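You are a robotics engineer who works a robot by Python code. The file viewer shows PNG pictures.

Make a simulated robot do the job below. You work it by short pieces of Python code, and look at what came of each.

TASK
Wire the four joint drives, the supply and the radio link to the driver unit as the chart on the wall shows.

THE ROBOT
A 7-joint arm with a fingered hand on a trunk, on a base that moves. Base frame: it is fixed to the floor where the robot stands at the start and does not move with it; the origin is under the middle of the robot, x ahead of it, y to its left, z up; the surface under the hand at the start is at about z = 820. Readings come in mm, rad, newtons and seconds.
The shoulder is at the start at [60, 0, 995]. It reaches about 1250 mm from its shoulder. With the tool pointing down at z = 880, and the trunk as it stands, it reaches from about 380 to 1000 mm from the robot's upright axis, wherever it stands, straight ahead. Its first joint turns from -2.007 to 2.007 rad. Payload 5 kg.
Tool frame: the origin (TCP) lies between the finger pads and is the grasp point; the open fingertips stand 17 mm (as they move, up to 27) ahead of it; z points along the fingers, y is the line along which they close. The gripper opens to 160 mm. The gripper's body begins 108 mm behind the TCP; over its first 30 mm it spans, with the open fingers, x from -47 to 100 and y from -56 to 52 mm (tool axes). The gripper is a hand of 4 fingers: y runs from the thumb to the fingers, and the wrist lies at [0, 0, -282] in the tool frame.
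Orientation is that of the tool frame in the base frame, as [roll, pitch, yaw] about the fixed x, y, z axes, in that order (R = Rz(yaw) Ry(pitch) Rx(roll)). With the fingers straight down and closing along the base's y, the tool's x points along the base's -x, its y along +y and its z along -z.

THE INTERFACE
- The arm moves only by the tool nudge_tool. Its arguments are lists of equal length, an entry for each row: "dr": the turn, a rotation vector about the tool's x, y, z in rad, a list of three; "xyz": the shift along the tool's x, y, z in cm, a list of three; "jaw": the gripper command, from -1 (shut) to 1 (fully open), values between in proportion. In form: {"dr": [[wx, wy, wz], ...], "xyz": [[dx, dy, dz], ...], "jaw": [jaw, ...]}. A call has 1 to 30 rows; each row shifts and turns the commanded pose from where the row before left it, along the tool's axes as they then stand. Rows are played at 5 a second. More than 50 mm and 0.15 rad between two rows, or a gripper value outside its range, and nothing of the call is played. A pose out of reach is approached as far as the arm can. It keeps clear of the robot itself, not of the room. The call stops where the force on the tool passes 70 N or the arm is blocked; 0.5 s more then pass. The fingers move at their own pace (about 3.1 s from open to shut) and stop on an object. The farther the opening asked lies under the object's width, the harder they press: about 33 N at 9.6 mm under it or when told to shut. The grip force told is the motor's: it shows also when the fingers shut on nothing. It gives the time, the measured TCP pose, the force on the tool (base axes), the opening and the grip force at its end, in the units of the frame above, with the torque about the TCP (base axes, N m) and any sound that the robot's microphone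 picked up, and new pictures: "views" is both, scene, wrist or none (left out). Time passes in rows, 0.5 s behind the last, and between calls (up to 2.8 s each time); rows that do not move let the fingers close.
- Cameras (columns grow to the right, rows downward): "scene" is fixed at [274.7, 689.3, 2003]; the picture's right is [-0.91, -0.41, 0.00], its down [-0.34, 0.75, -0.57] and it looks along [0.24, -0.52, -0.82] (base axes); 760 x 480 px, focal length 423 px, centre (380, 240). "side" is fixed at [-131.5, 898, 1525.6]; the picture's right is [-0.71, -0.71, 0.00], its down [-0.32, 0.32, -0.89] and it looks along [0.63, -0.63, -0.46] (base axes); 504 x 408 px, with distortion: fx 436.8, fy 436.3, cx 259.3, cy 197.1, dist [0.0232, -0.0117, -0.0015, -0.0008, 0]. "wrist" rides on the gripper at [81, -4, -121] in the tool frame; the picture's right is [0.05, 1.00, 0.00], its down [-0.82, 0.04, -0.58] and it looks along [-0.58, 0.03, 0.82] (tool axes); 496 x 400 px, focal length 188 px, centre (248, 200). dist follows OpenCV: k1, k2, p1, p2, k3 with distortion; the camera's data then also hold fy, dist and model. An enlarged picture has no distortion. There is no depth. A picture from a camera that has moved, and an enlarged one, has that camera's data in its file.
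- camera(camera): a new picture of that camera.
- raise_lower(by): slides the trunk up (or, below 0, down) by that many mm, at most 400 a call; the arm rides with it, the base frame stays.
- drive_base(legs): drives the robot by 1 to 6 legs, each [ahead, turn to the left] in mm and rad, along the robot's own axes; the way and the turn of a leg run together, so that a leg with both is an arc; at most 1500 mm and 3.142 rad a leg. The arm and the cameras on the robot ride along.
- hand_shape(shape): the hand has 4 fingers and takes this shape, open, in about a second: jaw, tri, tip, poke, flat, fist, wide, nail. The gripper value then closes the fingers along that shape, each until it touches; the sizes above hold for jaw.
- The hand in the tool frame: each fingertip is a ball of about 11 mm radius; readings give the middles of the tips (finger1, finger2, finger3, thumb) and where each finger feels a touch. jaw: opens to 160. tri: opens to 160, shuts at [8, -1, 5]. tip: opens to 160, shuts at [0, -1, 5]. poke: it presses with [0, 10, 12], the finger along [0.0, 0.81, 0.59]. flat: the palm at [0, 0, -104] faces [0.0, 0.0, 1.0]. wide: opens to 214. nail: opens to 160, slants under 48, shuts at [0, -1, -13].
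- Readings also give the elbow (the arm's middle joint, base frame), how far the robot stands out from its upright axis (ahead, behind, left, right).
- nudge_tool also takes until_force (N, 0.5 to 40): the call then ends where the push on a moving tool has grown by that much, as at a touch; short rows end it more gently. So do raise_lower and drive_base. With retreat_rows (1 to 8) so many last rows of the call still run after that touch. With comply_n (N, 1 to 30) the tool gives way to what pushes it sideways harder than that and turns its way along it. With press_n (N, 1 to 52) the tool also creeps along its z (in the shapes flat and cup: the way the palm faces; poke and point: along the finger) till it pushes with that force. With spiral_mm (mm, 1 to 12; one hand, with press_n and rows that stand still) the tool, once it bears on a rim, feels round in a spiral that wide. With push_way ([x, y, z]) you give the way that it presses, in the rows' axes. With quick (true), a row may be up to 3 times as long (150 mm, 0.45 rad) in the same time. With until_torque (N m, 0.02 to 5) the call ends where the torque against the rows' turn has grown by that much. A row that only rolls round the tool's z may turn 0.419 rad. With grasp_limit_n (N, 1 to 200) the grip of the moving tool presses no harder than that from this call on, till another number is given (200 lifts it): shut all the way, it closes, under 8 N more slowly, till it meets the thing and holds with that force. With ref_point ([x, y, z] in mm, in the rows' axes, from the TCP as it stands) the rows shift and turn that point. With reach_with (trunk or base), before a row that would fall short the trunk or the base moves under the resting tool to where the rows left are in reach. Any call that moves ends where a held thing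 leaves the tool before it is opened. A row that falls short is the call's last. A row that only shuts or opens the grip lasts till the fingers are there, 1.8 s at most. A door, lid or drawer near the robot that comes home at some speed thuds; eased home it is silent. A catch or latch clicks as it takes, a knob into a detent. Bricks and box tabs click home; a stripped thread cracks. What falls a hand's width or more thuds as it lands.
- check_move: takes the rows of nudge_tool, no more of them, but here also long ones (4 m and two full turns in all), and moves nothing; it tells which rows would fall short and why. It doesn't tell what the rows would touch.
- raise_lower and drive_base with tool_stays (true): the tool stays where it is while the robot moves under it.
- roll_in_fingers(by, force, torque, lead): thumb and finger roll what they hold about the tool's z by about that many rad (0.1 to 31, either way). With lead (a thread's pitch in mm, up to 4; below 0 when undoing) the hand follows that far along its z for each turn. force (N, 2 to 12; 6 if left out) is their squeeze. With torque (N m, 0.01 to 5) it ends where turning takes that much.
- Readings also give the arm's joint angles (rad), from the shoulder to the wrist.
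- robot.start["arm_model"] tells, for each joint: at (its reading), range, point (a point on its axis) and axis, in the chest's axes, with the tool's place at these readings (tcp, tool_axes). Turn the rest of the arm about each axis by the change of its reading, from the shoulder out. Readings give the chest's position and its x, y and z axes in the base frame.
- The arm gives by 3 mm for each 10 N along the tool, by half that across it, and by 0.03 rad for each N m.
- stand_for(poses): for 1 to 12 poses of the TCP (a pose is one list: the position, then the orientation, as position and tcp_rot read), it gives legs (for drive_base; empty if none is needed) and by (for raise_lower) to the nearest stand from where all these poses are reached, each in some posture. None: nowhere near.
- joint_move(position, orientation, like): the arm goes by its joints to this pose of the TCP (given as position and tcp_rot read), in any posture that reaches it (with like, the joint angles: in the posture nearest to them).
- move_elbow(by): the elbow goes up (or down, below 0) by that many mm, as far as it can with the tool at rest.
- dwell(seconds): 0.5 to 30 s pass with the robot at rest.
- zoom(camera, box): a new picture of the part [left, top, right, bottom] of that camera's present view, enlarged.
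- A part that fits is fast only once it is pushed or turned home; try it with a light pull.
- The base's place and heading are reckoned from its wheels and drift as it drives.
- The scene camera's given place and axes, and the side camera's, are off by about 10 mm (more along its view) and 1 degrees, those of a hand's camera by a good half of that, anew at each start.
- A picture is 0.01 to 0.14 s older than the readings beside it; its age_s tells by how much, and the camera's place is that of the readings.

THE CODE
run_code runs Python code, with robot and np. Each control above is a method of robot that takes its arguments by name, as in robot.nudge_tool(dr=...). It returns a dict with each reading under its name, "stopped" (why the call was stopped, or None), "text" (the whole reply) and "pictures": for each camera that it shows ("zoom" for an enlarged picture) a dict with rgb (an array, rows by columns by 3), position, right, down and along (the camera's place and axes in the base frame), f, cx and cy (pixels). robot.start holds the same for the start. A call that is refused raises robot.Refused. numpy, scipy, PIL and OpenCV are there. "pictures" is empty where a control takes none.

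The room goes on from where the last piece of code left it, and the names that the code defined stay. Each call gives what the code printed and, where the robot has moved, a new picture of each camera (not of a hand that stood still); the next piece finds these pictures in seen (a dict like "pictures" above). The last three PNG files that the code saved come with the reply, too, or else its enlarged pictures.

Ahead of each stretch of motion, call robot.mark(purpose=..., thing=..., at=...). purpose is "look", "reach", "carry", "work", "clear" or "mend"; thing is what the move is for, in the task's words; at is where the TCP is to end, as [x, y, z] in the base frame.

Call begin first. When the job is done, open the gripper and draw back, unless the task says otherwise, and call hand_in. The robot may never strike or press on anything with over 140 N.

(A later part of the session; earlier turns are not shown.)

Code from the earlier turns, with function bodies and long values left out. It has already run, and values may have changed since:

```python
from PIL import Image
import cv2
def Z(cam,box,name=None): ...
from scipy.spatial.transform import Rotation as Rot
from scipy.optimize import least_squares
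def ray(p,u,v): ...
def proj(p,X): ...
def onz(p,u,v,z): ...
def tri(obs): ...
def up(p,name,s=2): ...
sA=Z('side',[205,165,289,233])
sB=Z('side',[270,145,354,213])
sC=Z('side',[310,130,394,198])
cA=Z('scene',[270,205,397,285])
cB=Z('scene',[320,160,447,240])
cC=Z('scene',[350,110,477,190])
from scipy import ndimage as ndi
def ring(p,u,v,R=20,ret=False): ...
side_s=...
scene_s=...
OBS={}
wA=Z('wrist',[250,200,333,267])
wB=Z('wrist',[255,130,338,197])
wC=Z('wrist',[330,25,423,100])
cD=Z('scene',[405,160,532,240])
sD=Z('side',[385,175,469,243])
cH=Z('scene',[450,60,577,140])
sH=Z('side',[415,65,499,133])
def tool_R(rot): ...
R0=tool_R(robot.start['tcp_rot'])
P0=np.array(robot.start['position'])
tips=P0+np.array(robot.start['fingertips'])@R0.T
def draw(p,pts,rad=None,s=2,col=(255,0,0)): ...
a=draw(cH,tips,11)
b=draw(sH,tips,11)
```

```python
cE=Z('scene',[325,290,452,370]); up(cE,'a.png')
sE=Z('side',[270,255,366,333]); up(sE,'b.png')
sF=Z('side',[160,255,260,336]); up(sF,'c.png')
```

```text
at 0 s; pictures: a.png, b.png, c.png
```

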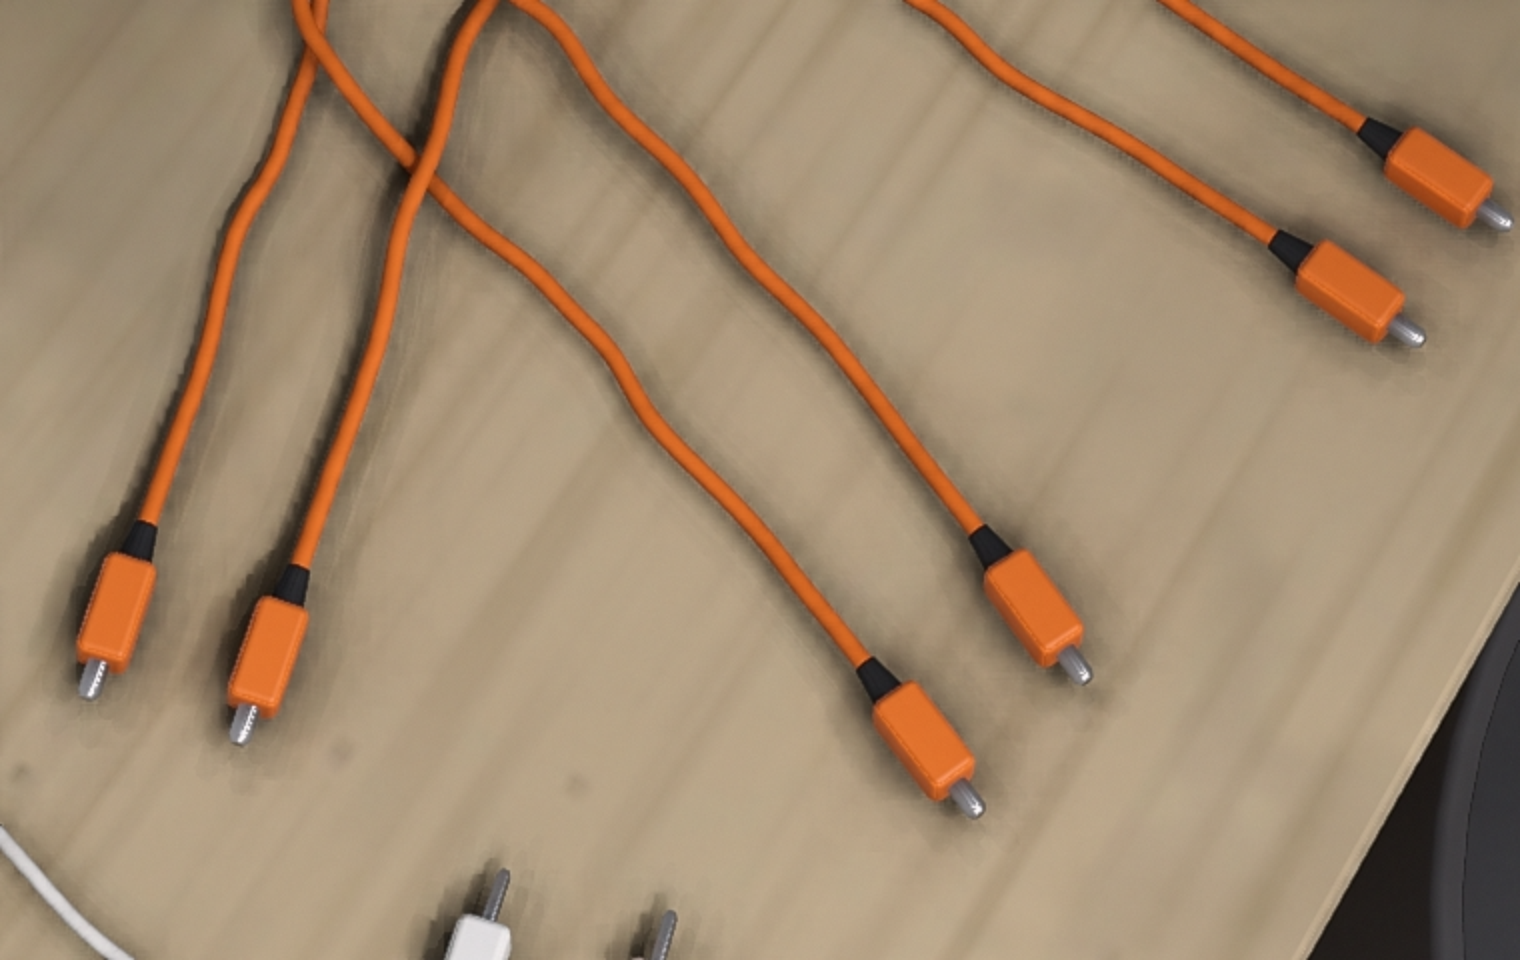

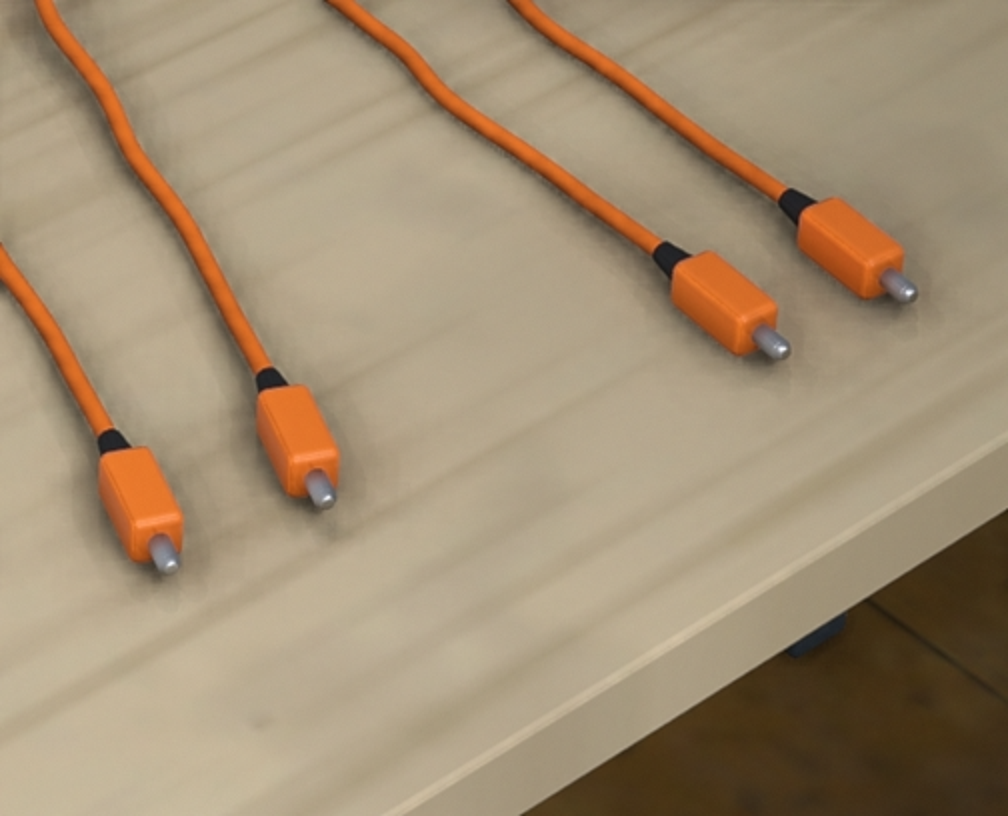

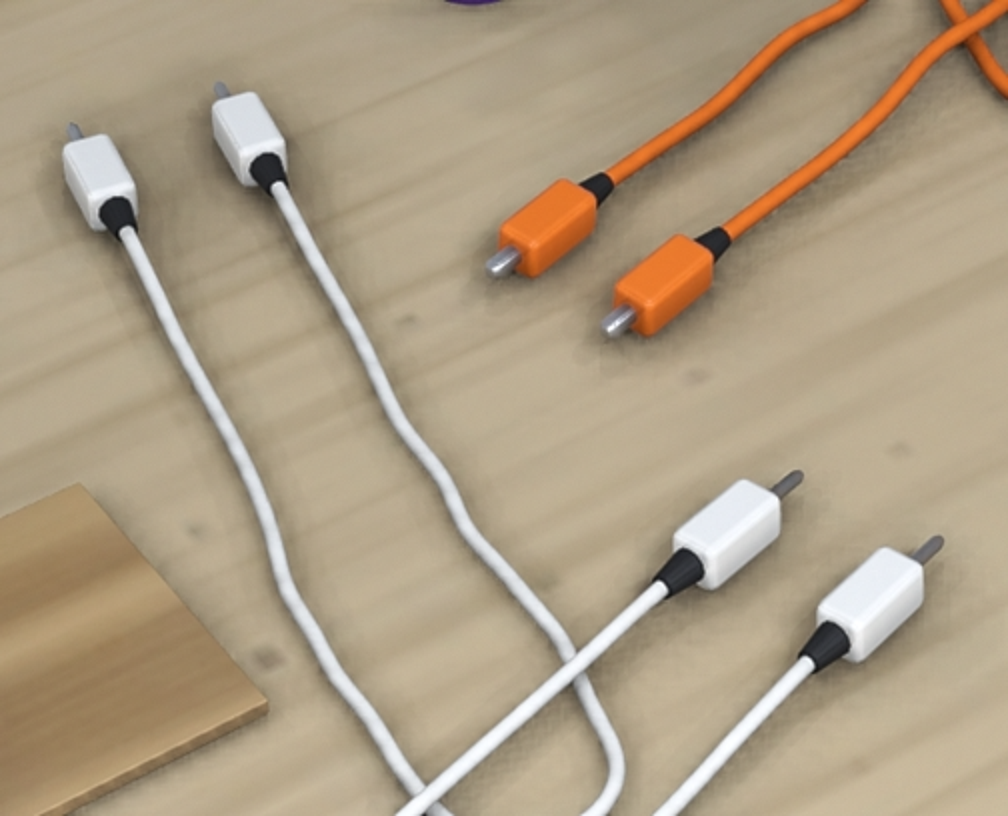

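```python
cF=Z('scene',[275,320,402,400]); up(cF,'a.png')
cG=Z('scene',[165,355,292,435]); up(cG,'b.png')
sG=Z('side',[30,255,130,336]); up(sG,'c.png')
```

```text
at 0 s; pictures: a.png, b.png, c.png
```

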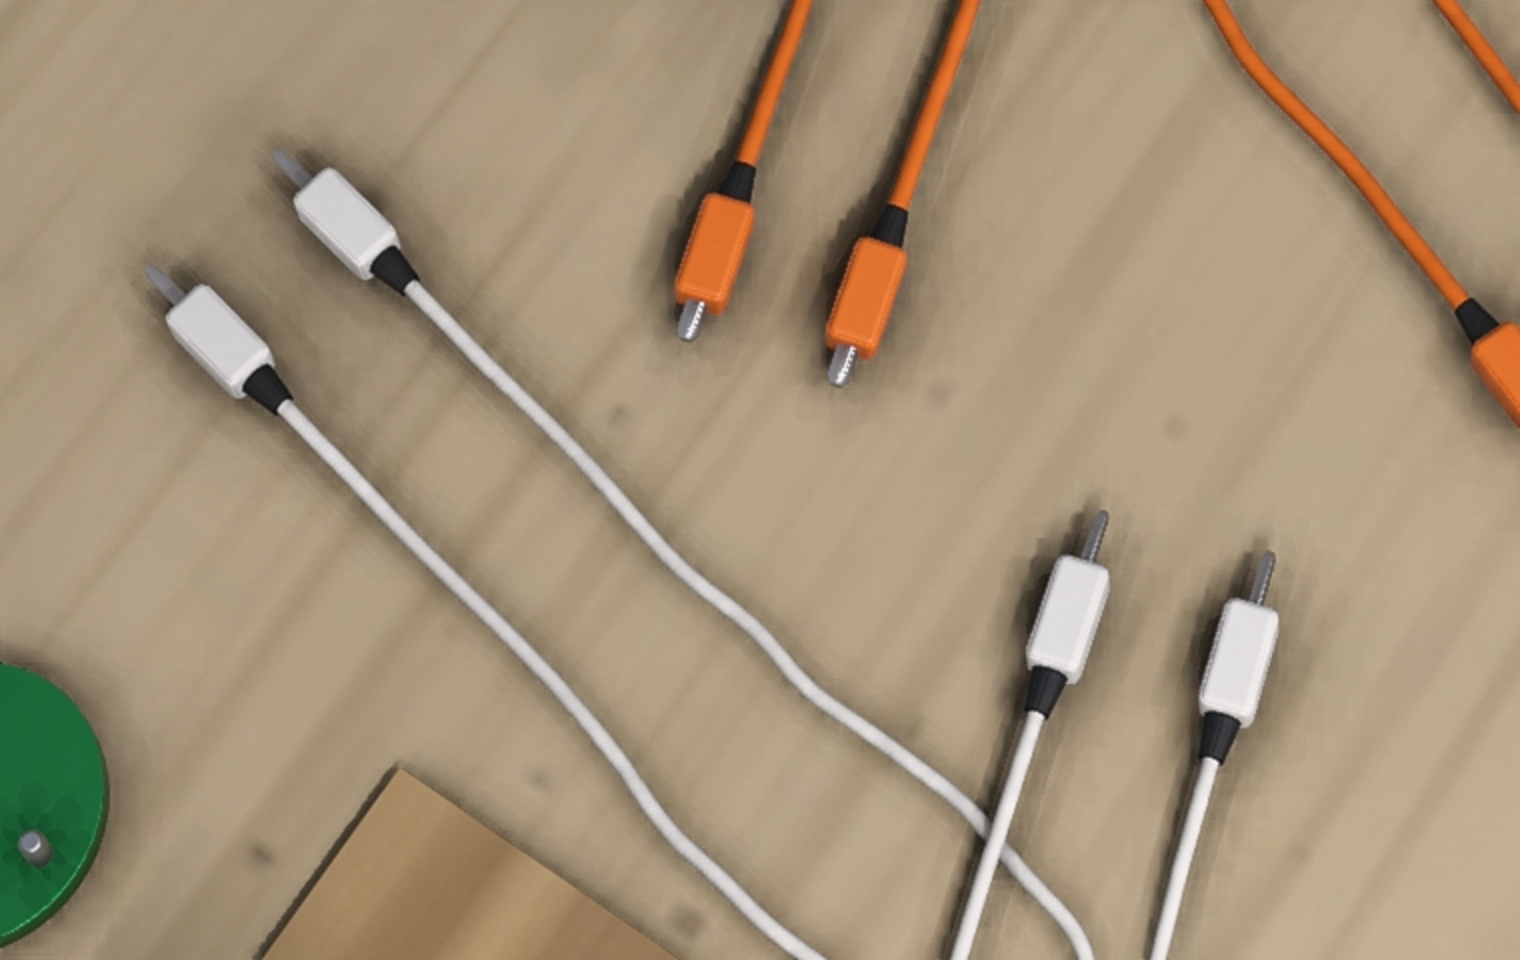

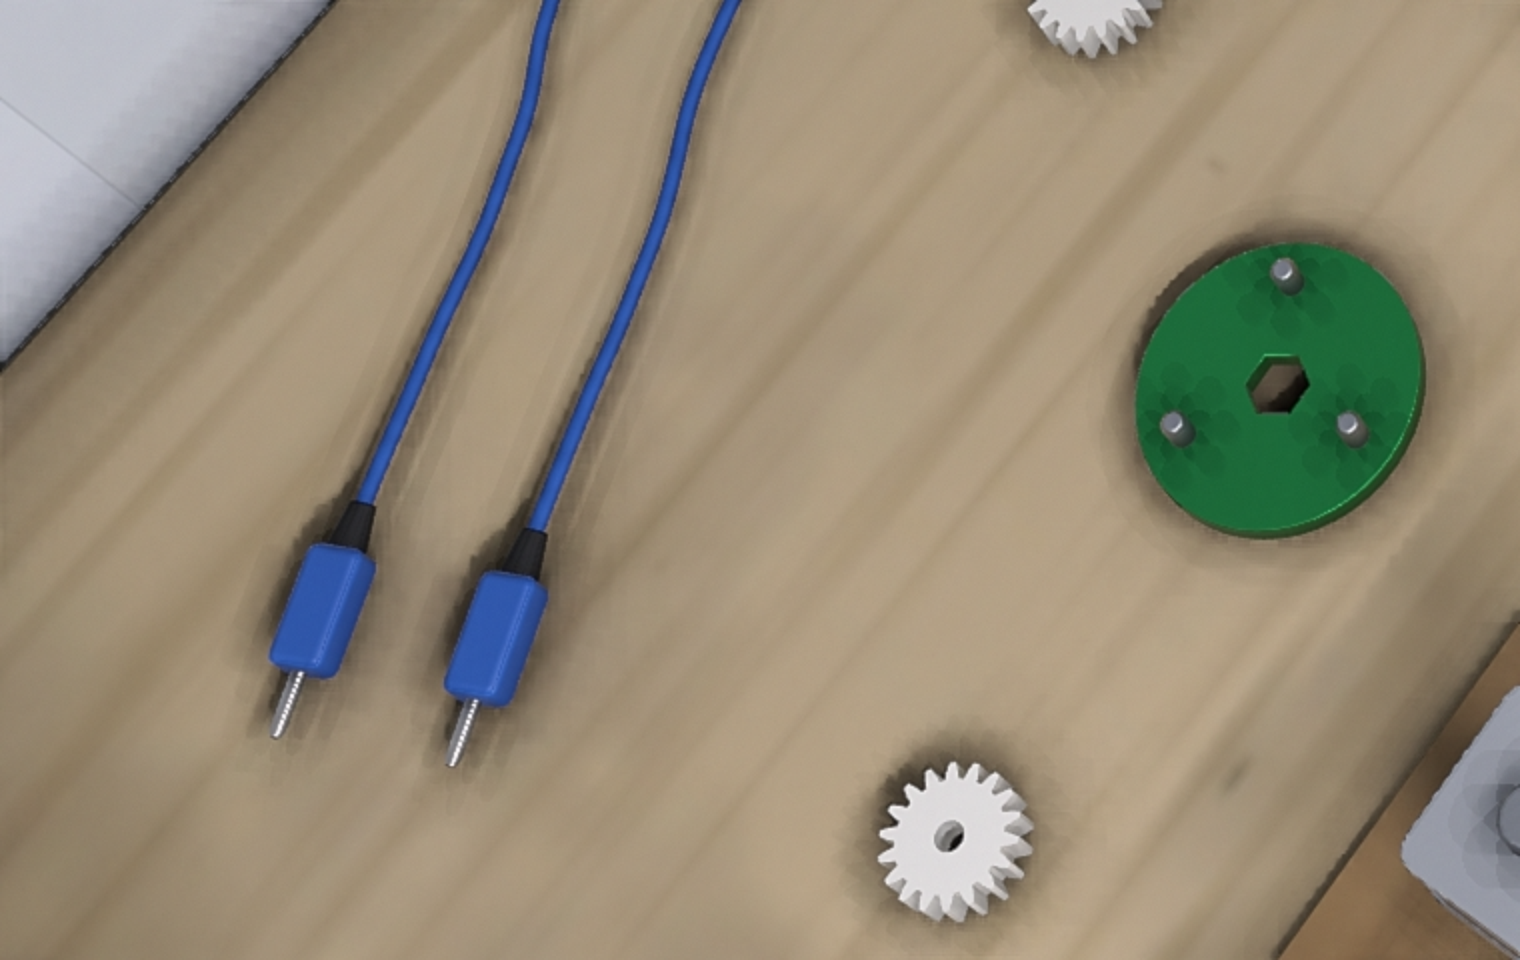

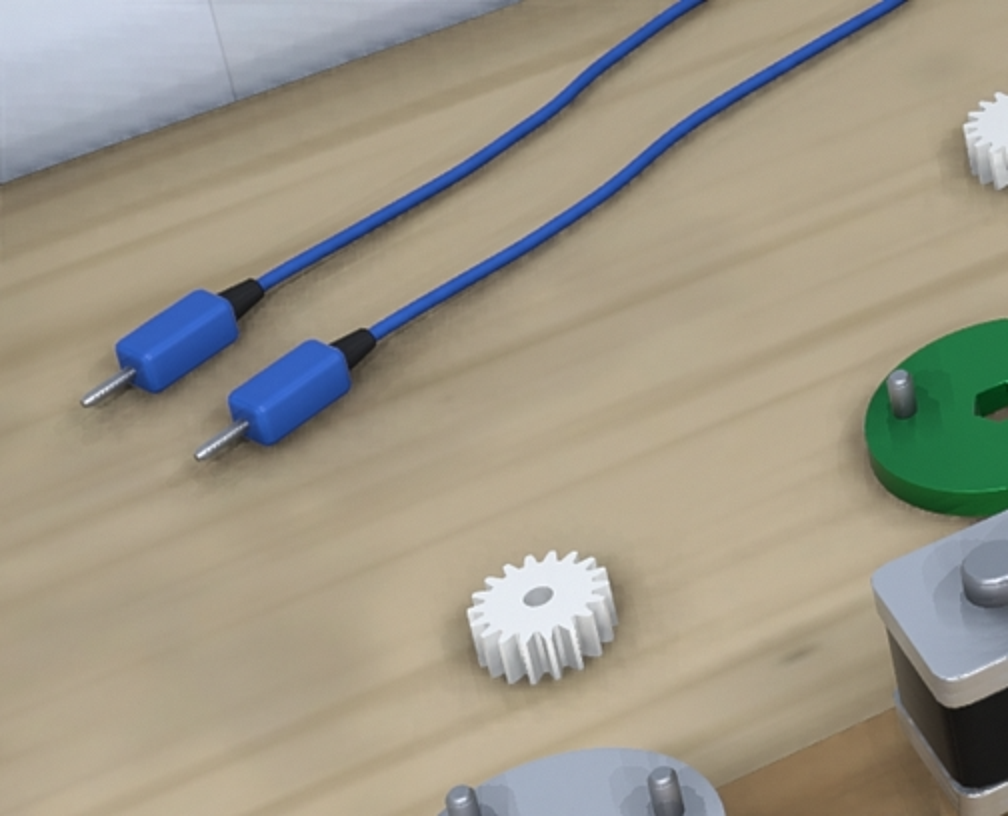

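```python
PL={ # name: (tip obs, boot obs)
'W1a':([('scene',cD,616,128),('side',sD,223,198),('wrist',wB,219,393)],[('scene',cD,774,153),('side',sD,394,237),('wrist',wB,197,143)]),
'W1b':([('scene',cD,601,221),('side',sD,182,249),('wrist',wB,425,363)],[('scene',cD,761,245),('side',sD,356,291),('wrist',wB,418,109)]),
'Ra':([('scene',cD,1261,576),('wrist',wC,196,97)],[('scene',cD,1121,516),('side',sD,713,529),('wrist',wC,58,449)]),
'Rb':([('scene',cD,1209,667),('side',sD,788,647),('wrist',wC,433,160)],[('scene',cD,1066,604),('side',sD,627,576),('wrist',wC,277,502)]),
'W2a':([('scene',cD,950,735),('side',sD,455,641),('wrist',wC,589,643)],[('scene',cD,779,724),('side',sD,252,600)]),
'W2b':([('scene',cD,959,847),('side',sD,438,718),('wrist',wC,841,563)],[('scene',cD,784,836),('side',sD,230,676)]),
'O1a':([('scene',cD,155,300),('side',sC,574,763),('wrist',wA,785,22)],[('scene',cD,80,390),('side',sC,465,803),('wrist',wA,976,57)]),
'O1b':([('scene',cD,266,357),('wrist',wB,806,712)],[('scene',cD,193,447)]),
'O2a':([('scene',cE,1512,226),('side',sE,914,298)],[('scene',cE,1363,126),('side',sE,785,196)]),
'O2b':([('scene',cE,1424,341),('side',sE,787,355)],[('scene',cE,1274,238),('side',sE,659,249)]),
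'O3a':([('scene',cE,1088,682),('side',sE,327,505)],[('scene',cE,977,531),('side',sE,265,371)]),
'O3b':([('scene',cE,981,816),('side',sE,171,570)],[('scene',cE,865,664),('side',sE,106,433)]),
'O4a':([('scene',cE,88,699),('side',sF,489,273)],[('scene',cE,147,523),('side',sF,608,181)]),
'O4b':([('scene',cE,238,744),('side',sF,604,332)],[('scene',cE,299,567),('side',sF,726,235)]),
'W3a':([('scene',cF,276,151),('side',sF,219,83)],[('scene',cF,411,287),('side',sF,276,186)]),
'W3b':([('scene',cF,148,267),('side',sF,71,124)],[('scene',cF,284,406),('side',sF,126,231)]),
'W4a':([('scene',cF,1104,511),('side',sF,802,473)],[('scene',cF,1037,713),('side',sF,661,587)]),
'W4b':([('scene',cF,1270,551),('side',sF,942,538)],[('scene',cF,1212,760),('side',sF,809,661)]),
'Ba':([('scene',cG,274,739),('side',sG,81,405)],[('scene',cG,366,503),('side',sG,259,286)]),
'Bb':([('scene',cG,451,767),('side',sG,195,459)],[('scene',cG,537,532),('side',sG,372,335)]),
}
for k,(u,v) in {'dLK':(387,219),'dED':(755,273),'RAD':(263,511),'WE':(821,583)}.items():
    c=ring(wA,u/2,v/2,R=24); print(k,c); OBS[k].append(('wrist',wA,*c))
FIX=[('scene',cH,472/2,695/2,tips[2]),('scene',cH,583/2,728/2,tips[1]),('scene',cH,696/2,762/2,tips[0]),
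 ('side',sH,252/2,645/2,tips[2]),('side',sH,367/2,671/2,tips[1]),('side',sH,484/2,697/2,tips[0]),('side',sH,648/2,522/2,tips[3])]
def ortho(p):
    M=np.stack([p['right'],p['down'],p['along']],1); U,_,Vt=np.linalg.svd(M); return U@Vt
def corr(p,c):
    # correction in the camera's own axes: c[:3] shift, c[3:] turn
    M=ortho(p); q=dict(p); M2=M@Rot.from_rotvec(c[3:6]).as_matrix()
    q['position']=p['position']+M@c[:3]; q['right'],q['down'],q['along']=M2.T
    return q
SK=list(OBS); PK=list(PL)
def unpack(x):
    C={'scene':x[0:6],'side':x[6:12],'wrist':x[12:18]}
    x0,ang,zl,zu,zp,dx=x[18:24]
    s=x[24:44]; 
    t=np.array([np.sin(ang),np.cos(ang),0]); n=np.array([np.cos(ang),-np.sin(ang),0])
    S={k:np.array([x0,0,zl if k[0]=='d' else zu])+t*s[i]+(0 if k[0]=='d' else dx)*n for i,k in enumerate(SK)}
    P=x[44:].reshape(-1,4)
    return C,S,P,zp
def res(x):
    C,S,P,zp=unpack(x); r=[]
    for k in SK:
        for cam,p,u,v in OBS[k]: r+=list((proj(corr(p,C[cam]),S[k])-[u,v])/0.3)
    for i,k in enumerate(PK):
        for j in (0,1):
            for cam,p,u,v in PL[k][j]: r+=list((proj(corr(p,C[cam]),[P[i,2*j],P[i,2*j+1],zp])-[u/2,v/2])/1.0)
    for cam,p,u,v,X in FIX: r+=list((proj(corr(p,C[cam]),X)-[u,v])/4)
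    for cam,sp,sr in (('scene',10,.017),('side',10,.017),('wrist',4,.01)):
        r+=list(C[cam][:3]/sp)+list(C[cam][3:]/sr)
    return np.array(r)
x0=np.r_[np.zeros(18),688,.143,855,950,827,0,[tri([o[1:] for o in OBS[k]])[0][1] for k in SK],
  np.ravel([[*onz(PL[k][0][0][1],PL[k][0][0][2]/2,PL[k][0][0][3]/2,827)[:2],*onz(PL[k][1][0][1],PL[k][1][0][2]/2,PL[k][1][0][3]/2,827)[:2]] for k in PK])]
sol=least_squares(res,x0,loss='soft_l1',x_scale='jac')
CAL,SOCK,P,zp=unpack(sol.x)
np.set_printoptions(suppress=True,precision=4,linewidth=160)
print('rms',np.sqrt(np.mean(sol.fun**2)),CAL,sol.x[18:24])
cov=np.linalg.inv(sol.jac.T@sol.jac); print('sd',np.sqrt(np.diag(cov))[:25])
for i,k in enumerate(SK): print(k,SOCK[k].round(1),round(sol.x[24+i],1))
for i,k in enumerate(PK):
    d=P[i,:2]-P[i,2:]; print(k,P[i].round(1),'len',np.linalg.norm(d).round(1),'yaw',np.degrees(np.arctan2(d[1],d[0])).round(1))
```

```text
dLK (np.float64(193.83499457553566), np.float64(110.027224030377))
dED (np.float64(377.7995025224215), np.float64(136.80836603139014))
RAD (np.float64(131.77806656995486), np.float64(255.88694793681495))
WE (np.float64(410.66853003440065), np.float64(291.9465136279439))
rms 0.44543254847955766 {'scene': array([-0.8685,  7.9631,  0.2076, -0.004 ,  0.0037, -0.0007]), 'side': array([ 2.0133,  0.1768, -3.148 , -0.0083,  0.0107,  0.0056]), 'wrist': array([ 7.78  , -0.312 ,  1.8975,  0.0004,  0.0044,  0.0039])} [677.5111   0.139  843.3996 937.5344 825.1782  -0.0631]
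sd [5.1941 3.3288 6.6833 0.0015 0.0027 0.0038 6.3726 2.306  7.1219 0.001  0.004  0.0022 3.8076 1.2589 1.7005 0.0019 0.0036 0.0038 3.2904 0.0045 2.7959 2.3777
 2.8704 0.1901 3.8778]
SUP [702.9 181.6 937.5] 183.4
BM [687.   68.6 937.5] 69.2
BE [681.2  26.8 937.5] 27.0
d24 [697.4 142.  843.4] 143.3
dMA [685.   53.6 843.4] 54.1
dEA [679.2  12.  843.4] 12.1
SM [670.4 -50.6 937.5] -51.1
SE [664.5 -92.3 937.5] -93.2
EM [ 653.7 -169.7  937.5] -171.4
EE [ 647.9 -211.5  937.5] -213.5
WM [ 637.  -288.8  937.5] -291.7
WE [ 631.2 -330.6  937.5] -333.9
dMB [669.7 -55.7 843.4] -56.3
dEB [663.9 -97.2 843.4] -98.2
dMC [ 654.4 -164.9  843.4] -166.5
dEC [ 648.6 -206.4  843.4] -208.5
dMD [ 639.2 -274.1  843.4] -276.8
dED [ 633.3 -315.7  843.4] -318.8
RAD [ 615.3 -443.8  937.5] -448.1
dLK [ 621.  -404.1  843.4] -408.0
W1a [ 468.2 -446.5  419.6 -456.9] len 49.8 yaw 12.1
W1b [ 460.1 -407.3  411.4 -417.7] len 49.7 yaw 12.0
Ra [ 236.2 -352.6  280.9 -359.5] len 45.2 yaw 171.3
Rb [ 241.6 -313.   286.3 -320.1] len 45.3 yaw 171.1
W2a [ 303.4 -258.   349.9 -240.9] len 49.5 yaw -159.8
W2b [ 289.7 -220.4  336.2 -203.3] len 49.5 yaw -159.8
O1a [ 574.2 -318.6  581.6 -273.6] len 45.6 yaw -99.4
O1b [ 535.3 -311.1  542.5 -267.9] len 43.8 yaw -99.5
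O2a [299.6 104.  343.8  93.2] len 45.5 yaw 166.3
O2b [309.3 142.8 353.7 132. ] len 45.7 yaw 166.3
O3a [353.3 259.3 392.3 234.8] len 46.1 yaw 147.9
O3b [364.3 300.1 404.2 277.1] len 46.0 yaw 150.1
O4a [569.5 362.1 576.9 316.8] len 45.9 yaw 99.3
O4b [531.8 357.  538.3 311.2] len 46.3 yaw 98.0
W3a [682.8 361.4 635.9 377.9] len 49.7 yaw -19.3
W3b [695.8 399.6 648.5 415.8] len 50.0 yaw -18.9
W4a [460.5 358.  454.9 406.7] len 49.1 yaw -83.4
W4b [421.2 350.5 413.8 399.6] len 49.7 yaw -81.4
Ba [825.6 681.  839.2 632.3] len 50.6 yaw 105.5
Bb [786.9 669.8 800.5 621.3] len 50.4 yaw 105.7
at 0 s; pictures: none, as the robot has not moved
```

```python
robot.mark(purpose='reach',thing='white lead plug',at=[435,-412,832])
r=robot.hand_shape(shape='tip'); print(r['text'])
a=Z('side',[410,20,504,140]); b=Z('scene',[460,40,560,140])
Image.fromarray(np.hstack([cv2.resize(a['rgb'],None,fx=2,fy=2),cv2.resize(b['rgb'][36:444,130:630],None,fx=2,fy=2)])).save('a.png')
```

```text
t: 0.9
position: [368.2, -520.5, 1115.4]
tcp_rot: [3.14, -0.002, -3.141]
force: [0.6, 0.6, 0.8]
ft_torque: [-0.03, 0.03, 0.02]
finger_gap: 160.1
finger_force: 0.2
shape: tip
fingertips: [[30.0, 120.3, -9.2], [0.3, 90.8, 7.8], [-29.7, 120.2, -10.1], [0.1, -92.2, 3.5]]
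joint angles: [1.367, 0.23, 0.4, 1.614, -0.093, 1.314, -2.524]
elbow: [107.4, -143.3, 1473.3]
trunk travel left (down, up): [-350.0, 640.0]
robot x, y, heading: [1.0, 0.1, -0.001]
stands out: [429.0, 310.0, 350.0, 629.0]
chest position: [0.1, -1.4, 994.5]
chest axes: [[1.0, 0.0, 0.0], [0.0, 1.0, 0.0001], [0.0, -0.0001, 1.0]]
at 1 s; pictures: scene, wrist, side
```

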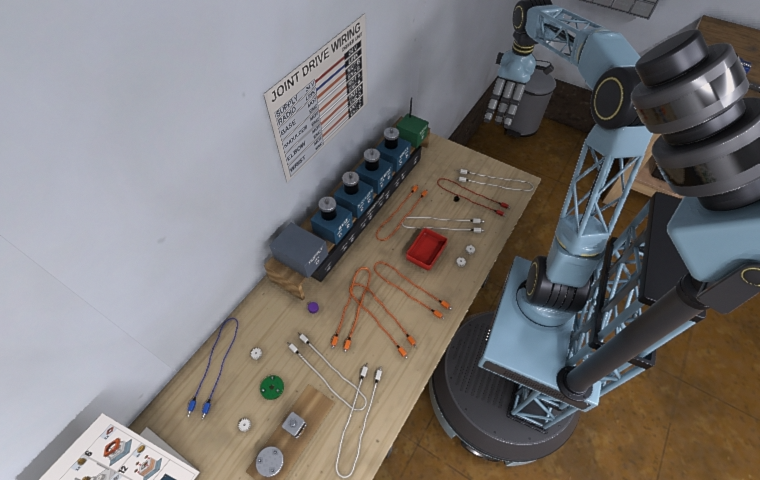

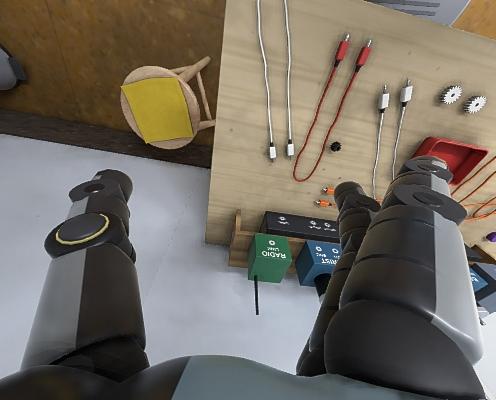

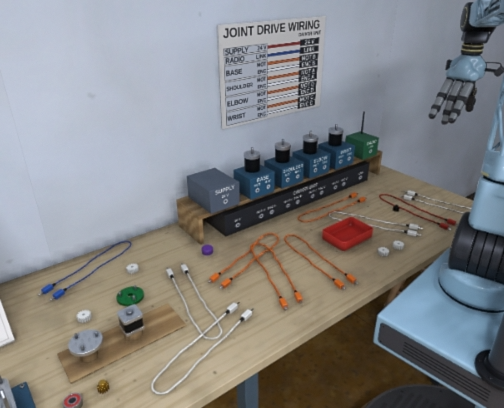

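```python
ZT=818.5
def ZC(cam,box,name=None,s=2):
    p=corr(Z(cam,box),CAL[cam]); p['cam']=cam
    if name: up(p,name,s)
    return p
def topmap(name,xr=(130,900),yr=(-620,760),z=None,res=1.0,boxes=None,grid=True):
    z=ZT+2 if z is None else z
    xs=np.arange(xr[1],xr[0],-res); ys=np.arange(yr[1],yr[0],-res)
    G=np.stack(np.meshgrid(xs,ys,indexing='ij')+(np.full((len(xs),len(ys)),z),),-1)
    out=np.zeros(G.shape[:2]+(3,),np.uint8)
    for b in boxes or [[160,300,445,480],[250,190,535,370],[330,110,560,255]]:
        p=ZC('scene',b); uv=(proj(p,G)-.5).astype(np.float32)
        m=(uv[...,0]>0)&(uv[...,0]<759)&(uv[...,1]>0)&(uv[...,1]<479)
        im=cv2.remap(p['rgb'],uv[...,0],uv[...,1],cv2.INTER_CUBIC); out[m]=im[m]
    if grid:
        for x in range(-(-xr[0]//100)*100,xr[1],100):
            v=int((xr[1]-x)/res); out[v,::4]=(0,255,255); cv2.putText(out,str(x),(2,v-2),0,.45,(0,255,255),1)
        for y in range(-(-yr[0]//100)*100,yr[1],100):
            u=int((yr[1]-y)/res)
            if u<out.shape[1]: out[::4,u]=(0,255,255); cv2.putText(out,str(y),(u+2,12),0,.45,(0,255,255),1)
    if name: Image.fromarray(out).save(name)
    return out
MAP0=topmap('a.png')
p=ZC('side',[235,220,319,288],'b.png')
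p=ZC('side',[170,295,254,363],'c.png')
```

```text
at 1 s; pictures: a.png, b.png, c.png
```

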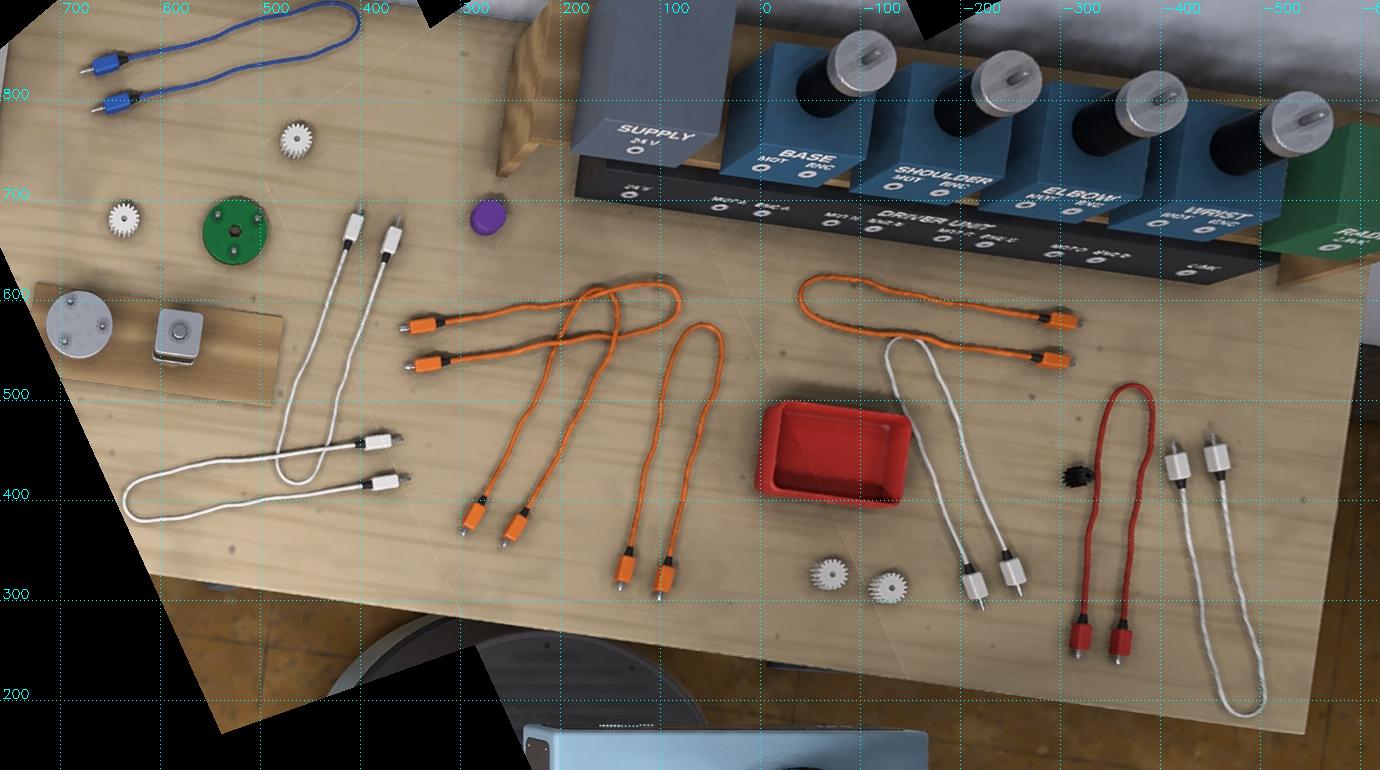

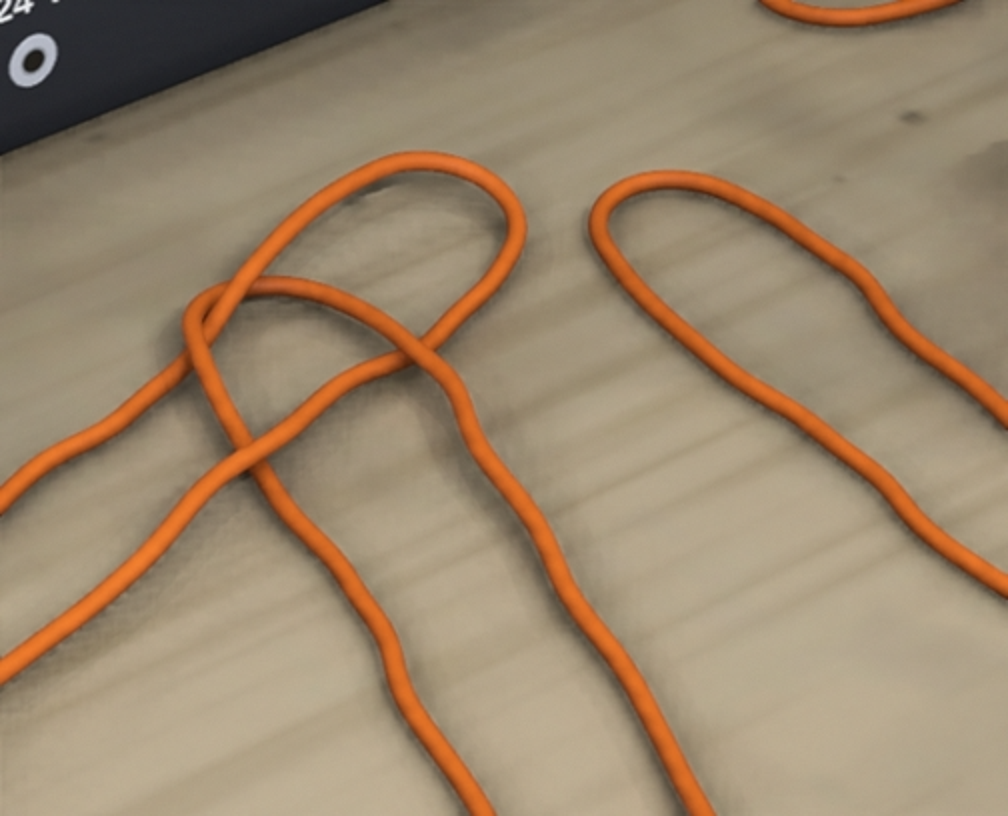

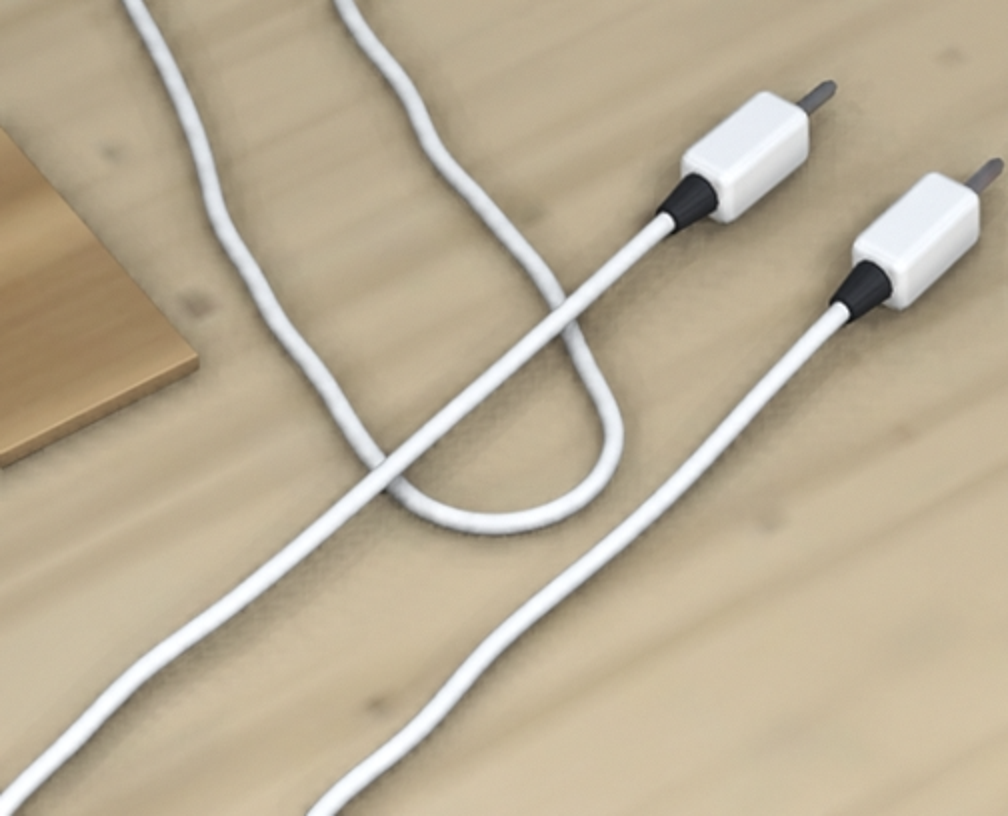

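```python
AM=robot.start['arm_model']
AX=np.array(AM['axis']);AX/=np.linalg.norm(AX,axis=1)[:,None];PT=np.array(AM['point']);Q0=np.array(AM['at']);RG=np.array(AM['range'])
TA=np.array(AM['tool_axes']).T; U_,_,V_=np.linalg.svd(TA); TA=U_@V_; TP=np.array(AM['tcp'])
def rv(v): return Rot.from_rotvec(v).as_matrix()
def FK(q,ch=(0,-1.4,994.5),full=False):
    R=np.eye(3);t=np.zeros(3);pts=[];axs=[]
    for i in range(7):
        pts.append(R@PT[i]+t+ch);axs.append(R@AX[i])
        Ri=rv(AX[i]*(q[i]-Q0[i])); t=R@(PT[i]-Ri@PT[i])+t; R=R@Ri
    if full: return R@TP+t+ch,R@TA,np.array(pts),np.array(axs)
    return R@TP+t+ch,R@TA
def IK(P,R,q0,ch=(0,-1.4,994.5),it=60,mid=0.0):
    q=np.array(q0,float)
    for k in range(it):
        p,r,pts,axs=FK(q,ch,True)
        e=np.r_[(P-p)/300,Rot.from_matrix(R@r.T).as_rotvec()]
        if np.linalg.norm(e)<1e-4 and (mid==0 or k>20): break
        J=np.vstack([np.cross(axs,p-pts).T/300,axs.T])
        Ji=J.T@np.linalg.inv(J@J.T+1e-4*np.eye(6))
        dq=Ji@e
        if mid:
            g=-((q-RG.mean(1))/(RG[:,1]-RG[:,0])*2)**3; dq+=(np.eye(7)-Ji@J)@g*mid
        dq*=min(1,.3/np.abs(dq).max()); q=np.clip(q+dq,RG[:,0],RG[:,1])
    return q,np.linalg.norm(e)
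UP=np.array([0,0,1.])
def fdir(psi): return np.array([np.cos(np.radians(psi)),np.sin(np.radians(psi)),0])
def grip_R(psi,th,roll=0):
    f=fdir(psi);s,c=np.sin(np.radians(th)),np.cos(np.radians(th))
    z=f*s-UP*c;x=f*c+UP*s
    return rv(-f*np.radians(roll))@np.stack([x,np.cross(z,x),z],1)   # roll>0 lifts the idle-finger side
print(grip_R(0,45,10)[:,1])
PLUG={}
for i,k in enumerate(PK):
    d=P[i,:2]-P[i,2:]; psi=np.degrees(np.arctan2(d[1],d[0])); PLUG[k]=(np.r_[P[i,2:]+d/np.linalg.norm(d)*23,825.2],psi)
PSI_S=-np.degrees(sol.x[19]); NS=fdir(PSI_S)
qs=np.array(robot.start['joint angles'])
for dz in (0,200):
  ch=np.array([0,-1.4,994.5+dz]); print('trunk',dz)
  for k,(c,psi) in list(PLUG.items())[::2]+[(k,(SOCK[k]-NS*18,PSI_S)) for k in ('SUP','d24','dMB','SM','dED','WE','RAD','dLK')]:
    R=grip_R(psi,45,5); best=None
    w=c-R[:,2]*282; az=-np.arctan2(w[1],w[0]-60)
    for q7 in (-2.5,0,2.5):
        q,e=IK(c,R,[az,.3,0,1.7,0,1.0,q7],ch,mid=.3)
        sc=e*100+np.abs((q-RG.mean(1))/(RG[:,1]-RG[:,0])*2).max()
        if best is None or sc<best[0]: best=(sc,q,e)
    print(k,c.round(0),round(psi),best[1].round(2),round(best[2],3))
```

```text
[ 0.     -0.9848  0.1736]
trunk 0
W1a [ 442. -452.  825.] 12 [ 0.99  0.49 -0.24  2.21  1.41  0.89 -1.07] 0.0
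Ra [ 258. -356.  825.] 171 [ 0.93  0.54  0.16  2.08 -0.46  1.29 -1.91] 0.0
W2a [ 328. -249.  825.] -160 [ 0.66  0.49  0.3   2.23 -0.59  1.23 -1.87] 0.0
O1a [ 578. -296.  825.] -99 [-0.79  1.44 -1.54  2.04  0.93  0.86  2.24] 0.0
O2a [321.  99. 825.] 166 [ 0.01  0.41  0.1   2.35  0.28  1.14 -1.49] 0.0
O3a [373. 247. 825.] 148 [-0.16  0.46  0.12  2.26  0.64  1.06 -1.27] 0.0
O4a [573. 340. 825.] 99 [ 0.47  0.75  0.92  2.12  0.52  0.41 -0.42] 0.0
W3a [658. 370. 825.] -19 [-0.72  0.61  0.14  1.94 -1.32  0.85 -2.53] 0.0
W4a [458. 384. 825.] -83 [-0.8   0.74  0.26  1.68 -0.55  1.49 -1.98] 0.0
Ba [833. 654. 825.] 106 [-0.27  1.31  0.85  0.7  -0.06  1.    0.16] 0.0
SUP [685. 184. 938.] -8 [-1.49  0.55 -1.22  2.21  0.25  0.08  1.94] 0.0
d24 [680. 144. 843.] -8 [-0.69  0.41 -0.31  2.31 -2.1   0.4  -2.14] 0.0
dMB [652. -53. 843.] -8 [ 0.51  0.35  0.54  2.47  0.61 -0.52  0.94] 0.0
SM [653. -48. 938.] -8 [-0.38  0.11 -0.4   2.42  0.63 -0.19  1.  ] 0.0
dED [ 616. -313.  843.] -8 [ 1.14  0.43  0.57  2.35 -0.34 -0.31  1.34] 0.0
WE [ 613. -328.  938.] -8 [ 0.77  0.2   0.11  2.29  1.84  0.3  -0.74] 0.0
RAD [ 598. -441.  938.] -8 [ 0.97  0.31  0.13  2.13  1.49  0.4  -0.53] 0.0
dLK [ 603. -402.  843.] -8 [ 0.62  0.44 -0.2   2.23  2.03  0.52 -1.01] 0.0
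trunk 200
W1a [ 442. -452.  825.] 12 [ 1.11  0.89 -0.1   2.14  1.73  0.84 -1.52] 0.0
Ra [ 258. -356.  825.] 171 [ 0.91  0.92  0.14  2.01 -0.58  1.03 -1.73] 0.0
W2a [ 328. -249.  825.] -160 [ 0.57  0.9   0.18  2.16 -0.76  0.96 -1.64] 0.0
O1a [ 578. -296.  825.] -99 [ 0.05  0.93 -0.15  1.98 -1.17  0.74 -2.07] 0.0
O2a [321.  99. 825.] 166 [ 0.25  0.91  0.36  2.27  0.01  0.73 -1.29] 0.0
O3a [373. 247. 825.] 148 [ 0.14  0.95  0.44  2.19  0.39  0.63 -1.19] 0.0
O4a [573. 340. 825.] 99 [ 0.48  1.24  0.9   2.05 -0.37  0.16  0.13] 0.0
W3a [658. 370. 825.] -19 [-0.98  0.96 -0.19  1.87 -1.46  0.61 -2.16] 0.0
W4a [458. 384. 825.] -83 [-0.82  1.05  0.22  1.62 -0.63  1.29 -1.85] 0.0
Ba [833. 654. 825.] 106 [-0.42  1.5   0.37  0.56  0.5   0.95 -0.17] 0.0
SUP [685. 184. 938.] -8 [-0.73  0.65 -0.27  2.25  0.85 -0.5   1.34] 0.0
d24 [680. 144. 843.] -8 [-0.34  0.83  0.09  2.26  0.71 -0.79  1.33] 0.0
dMB [652. -53. 843.] -8 [ 0.55  0.94  0.56  2.41  0.38 -1.01  0.93] 0.0
SM [653. -48. 938.] -8 [ 0.55  0.68  0.6   2.46  0.51 -0.82  0.93] 0.0
dED [ 616. -313.  843.] -8 [ 0.72  0.83  0.09  2.3  -0.38 -0.75  1.37] 0.0
WE [ 613. -328.  938.] -8 [ 0.9   0.63  0.26  2.33 -0.41 -0.54  1.36] 0.0
RAD [ 598. -441.  938.] -8 [ 1.28  0.73  0.5   2.17 -0.58 -0.35  1.28] 0.0
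dLK [ 603. -402.  843.] -8 [ 0.99  0.86  0.22  2.18 -0.54 -0.6   1.33] 0.0
at 1 s; pictures: none, as the robot has not moved
```

```python
from scipy.interpolate import PchipInterpolator, CubicSpline
ST={'r':r,'gap':160.}
def cur():
    r=ST['r']; return np.array(r['position']),tool_R(r['tcp_rot'])
def angles(R,near=0):
    # inverse of grip_R
    def f(a): return Rot.from_matrix(R.T@grip_R(*a)).as_rotvec()
    best=None
    for p0 in (0,120,-120):
        s=least_squares(f,[p0,30,0],bounds=([-720,-89,-89],[720,100,89]))
        if best is None or s.cost<best.cost: best=s
    a=best.x; a[0]=(a[0]-near+180)%360-180+near; return a
def jaw(g): return float(np.clip(g/80-1,-1,1))
def make_path(wps,psi0=None,vmax=42,wmax=.135,ease=True,nmin=1):
    # wps: (P,psi,th,roll,gap); starts at the present pose
    P0,R0=cur(); a0=angles(R0,wps[0][1] if psi0 is None else psi0)
    W=np.array([[*P0,*a0,ST['gap']]]+[[*w[0],*w[1:]] for w in wps],float)
    d=np.maximum(np.linalg.norm(np.diff(W[:,:3],axis=0),axis=1)/vmax,np.radians(np.linalg.norm(np.diff(W[:,3:6],axis=0),axis=1))/wmax)+1e-3
    t=np.r_[0,np.cumsum(d)]
    sp=PchipInterpolator(t,W) if len(W)>2 else (lambda s: W[0]+np.outer(s/t[-1],W[1]-W[0]))
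    s=np.linspace(0,t[-1],400); X=sp(s)
    Rs=Rot.from_matrix([grip_R(*x[3:6]) for x in X])
    c=np.r_[0,np.cumsum(np.maximum(np.linalg.norm(np.diff(X[:,:3],axis=0),axis=1)/vmax,(Rs[:-1].inv()*Rs[1:]).magnitude()/wmax)+1e-9)]
    L=c[-1]
    if ease and L>1.5:
        for n in range(max(3,nmin),200):
            w=np.ones(n); w[0]=.45; w[-1]=.3
            if n>4: w[1]=.85; w[-2]=.7
            if w.sum()>=L: break
    else: w=np.ones(max(nmin,int(np.ceil(L))))
    X=sp(np.interp(np.cumsum(w)/w.sum()*L,c,s))
    return [(x[:3],grip_R(*x[3:6]),x[6]) for x in X]
def rows_of(path,start=None):
    P,R=start or cur(); dr=[];xyz=[];jw=[]
    for p,r,g in path:
        xyz.append((R.T@(p-P)/10).tolist()); dr.append(Rot.from_matrix(R.T@r).as_rotvec().tolist()); jw.append(jaw(g)); P,R=p,r
    return dict(dr=dr,xyz=xyz,jaw=jw)
def simq(path,show=True):
    q=np.array(ST['r']['joint angles']); ch=np.array(ST['r']['chest position']); out=[]
    for p,r,g in path:
        q,e=IK(p,r,q,ch,it=25,mid=.02); out.append(np.r_[q,e])
    out=np.array(out)
    if show: print(out[::max(1,len(out)//8)].round(2)); print(out[-1].round(2),'max step',np.abs(np.diff(out[:,:7],axis=0)).max().round(2) if len(out)>1 else 0)
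    return out
def brief(r):
    P,R=np.array(r['position']),tool_R(r['tcp_rot'])
    print('t',r['t'],'P',P,'ang',angles(R).round(1),'F',r['force'],'T',r['ft_torque'],'gap',r['finger_gap'],'grip',r['finger_force'],'stop',r['stopped'])
    known=('t:','position','tcp_rot','force:','ft_torque','finger_gap','finger_force','shape','trunk travel','robot x','stands out','chest')
    for l in r['text'].split('\n'):
        if l and not l.startswith(known): print('   ',l)
def play(path,quiet=False,**kw):
    rows=rows_of(path); n=len(path); k=int(np.ceil(n/30)); m=int(np.ceil(n/k))
    for i in range(0,n,m):
        r=robot.nudge_tool(**{a:b[i:i+m] for a,b in rows.items()},**kw); ST['r']=r; ST['gap']=path[min(i+m,n)-1][2]
        if r['stopped']: break
    if not quiet: brief(r)
    return r
def chk(path):
    rows=rows_of(path if len(path)<=30 else path[(len(path)-1)%2::2])
    print(len(path),'rows;',robot.check_move(**rows)['text'])
c,psi=PLUG['W1b']
path=make_path([(c+UP*75-fdir(psi)*30,psi,40,4,22)],psi0=180)
simq(path); chk(path)
```

```text
[[ 1.33  0.23  0.36  1.62 -0.09  1.32 -2.46  0.  ]
 [ 1.19  0.26  0.24  1.63 -0.11  1.35 -2.07  0.  ]
 [ 1.09  0.31  0.13  1.63 -0.05  1.4  -1.7   0.  ]
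 [ 1.03  0.36  0.02  1.64  0.08  1.43 -1.39  0.  ]
 [ 1.01  0.38 -0.08  1.69  0.26  1.39 -1.14  0.  ]
 [ 1.    0.37 -0.16  1.81  0.46  1.3  -0.93  0.  ]
 [ 0.98  0.33 -0.24  1.98  0.7   1.14 -0.8   0.  ]
 [ 0.96  0.28 -0.29  2.19  1.02  0.93 -0.77  0.  ]]
[ 0.93  0.27 -0.32  2.27  1.16  0.86 -0.8   0.  ] max step 0.14
24 rows; every row is in reach
fingertips at the last pose, as now bent (base frame): [[446.0, -532.0, 935.0], [429.0, -507.0, 901.0], [402.0, -544.0, 896.0], [389.0, -329.0, 890.0]]
at 1 s; pictures: scene, wrist, side
```

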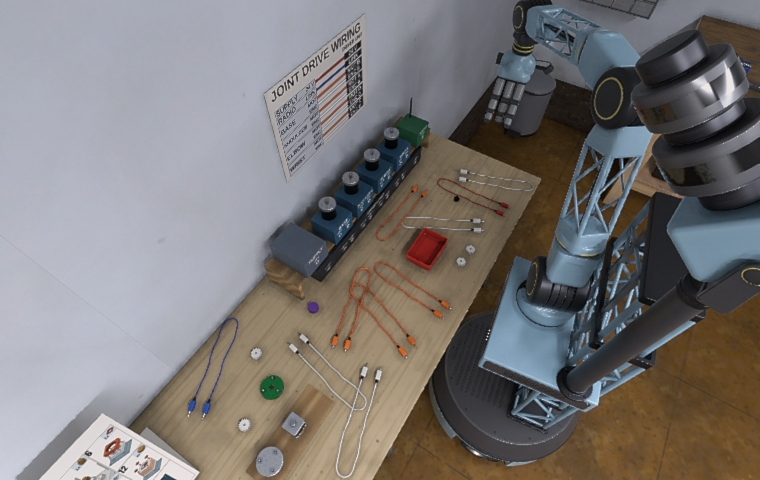

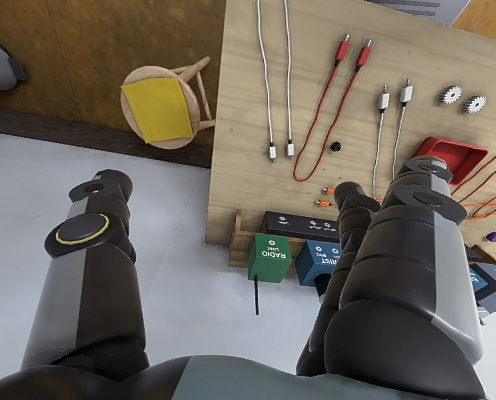

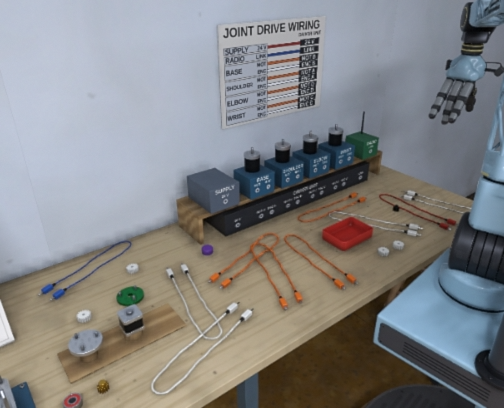

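```python
POSE0=cur()
wA2=Z('wrist',[262,200,345,267])
robot.mark(purpose='reach',thing='white lead, first plug',at=(c+UP*6).round().tolist())
r=play(path)
w=Z('wrist',[186,150,310,250]); up(w,'a.png')
```

```text
t 6.2 P [ 406.3 -420.8  898.6] ang [11.9 40.   3.9] F [0.0, 0.8, 0.1] T [0.01, -0.03, 0.02] gap 23.6 grip 0.1 stop None
    fingertips: [[29.7, 119.6, -10.3], [-0.4, 16.2, 3.5], [-29.9, 117.9, -10.3], [-0.1, -20.6, 2.8]]
    joint angles: [1.333, 0.264, 0.133, 2.262, 1.068, 0.754, -0.73]
    elbow: [106.0, -166.8, 1466.4]
    joints allow a turn about the tool's z of: [3.491, -2.269]
at 6 s; pictures: scene, wrist, side, a.png
```

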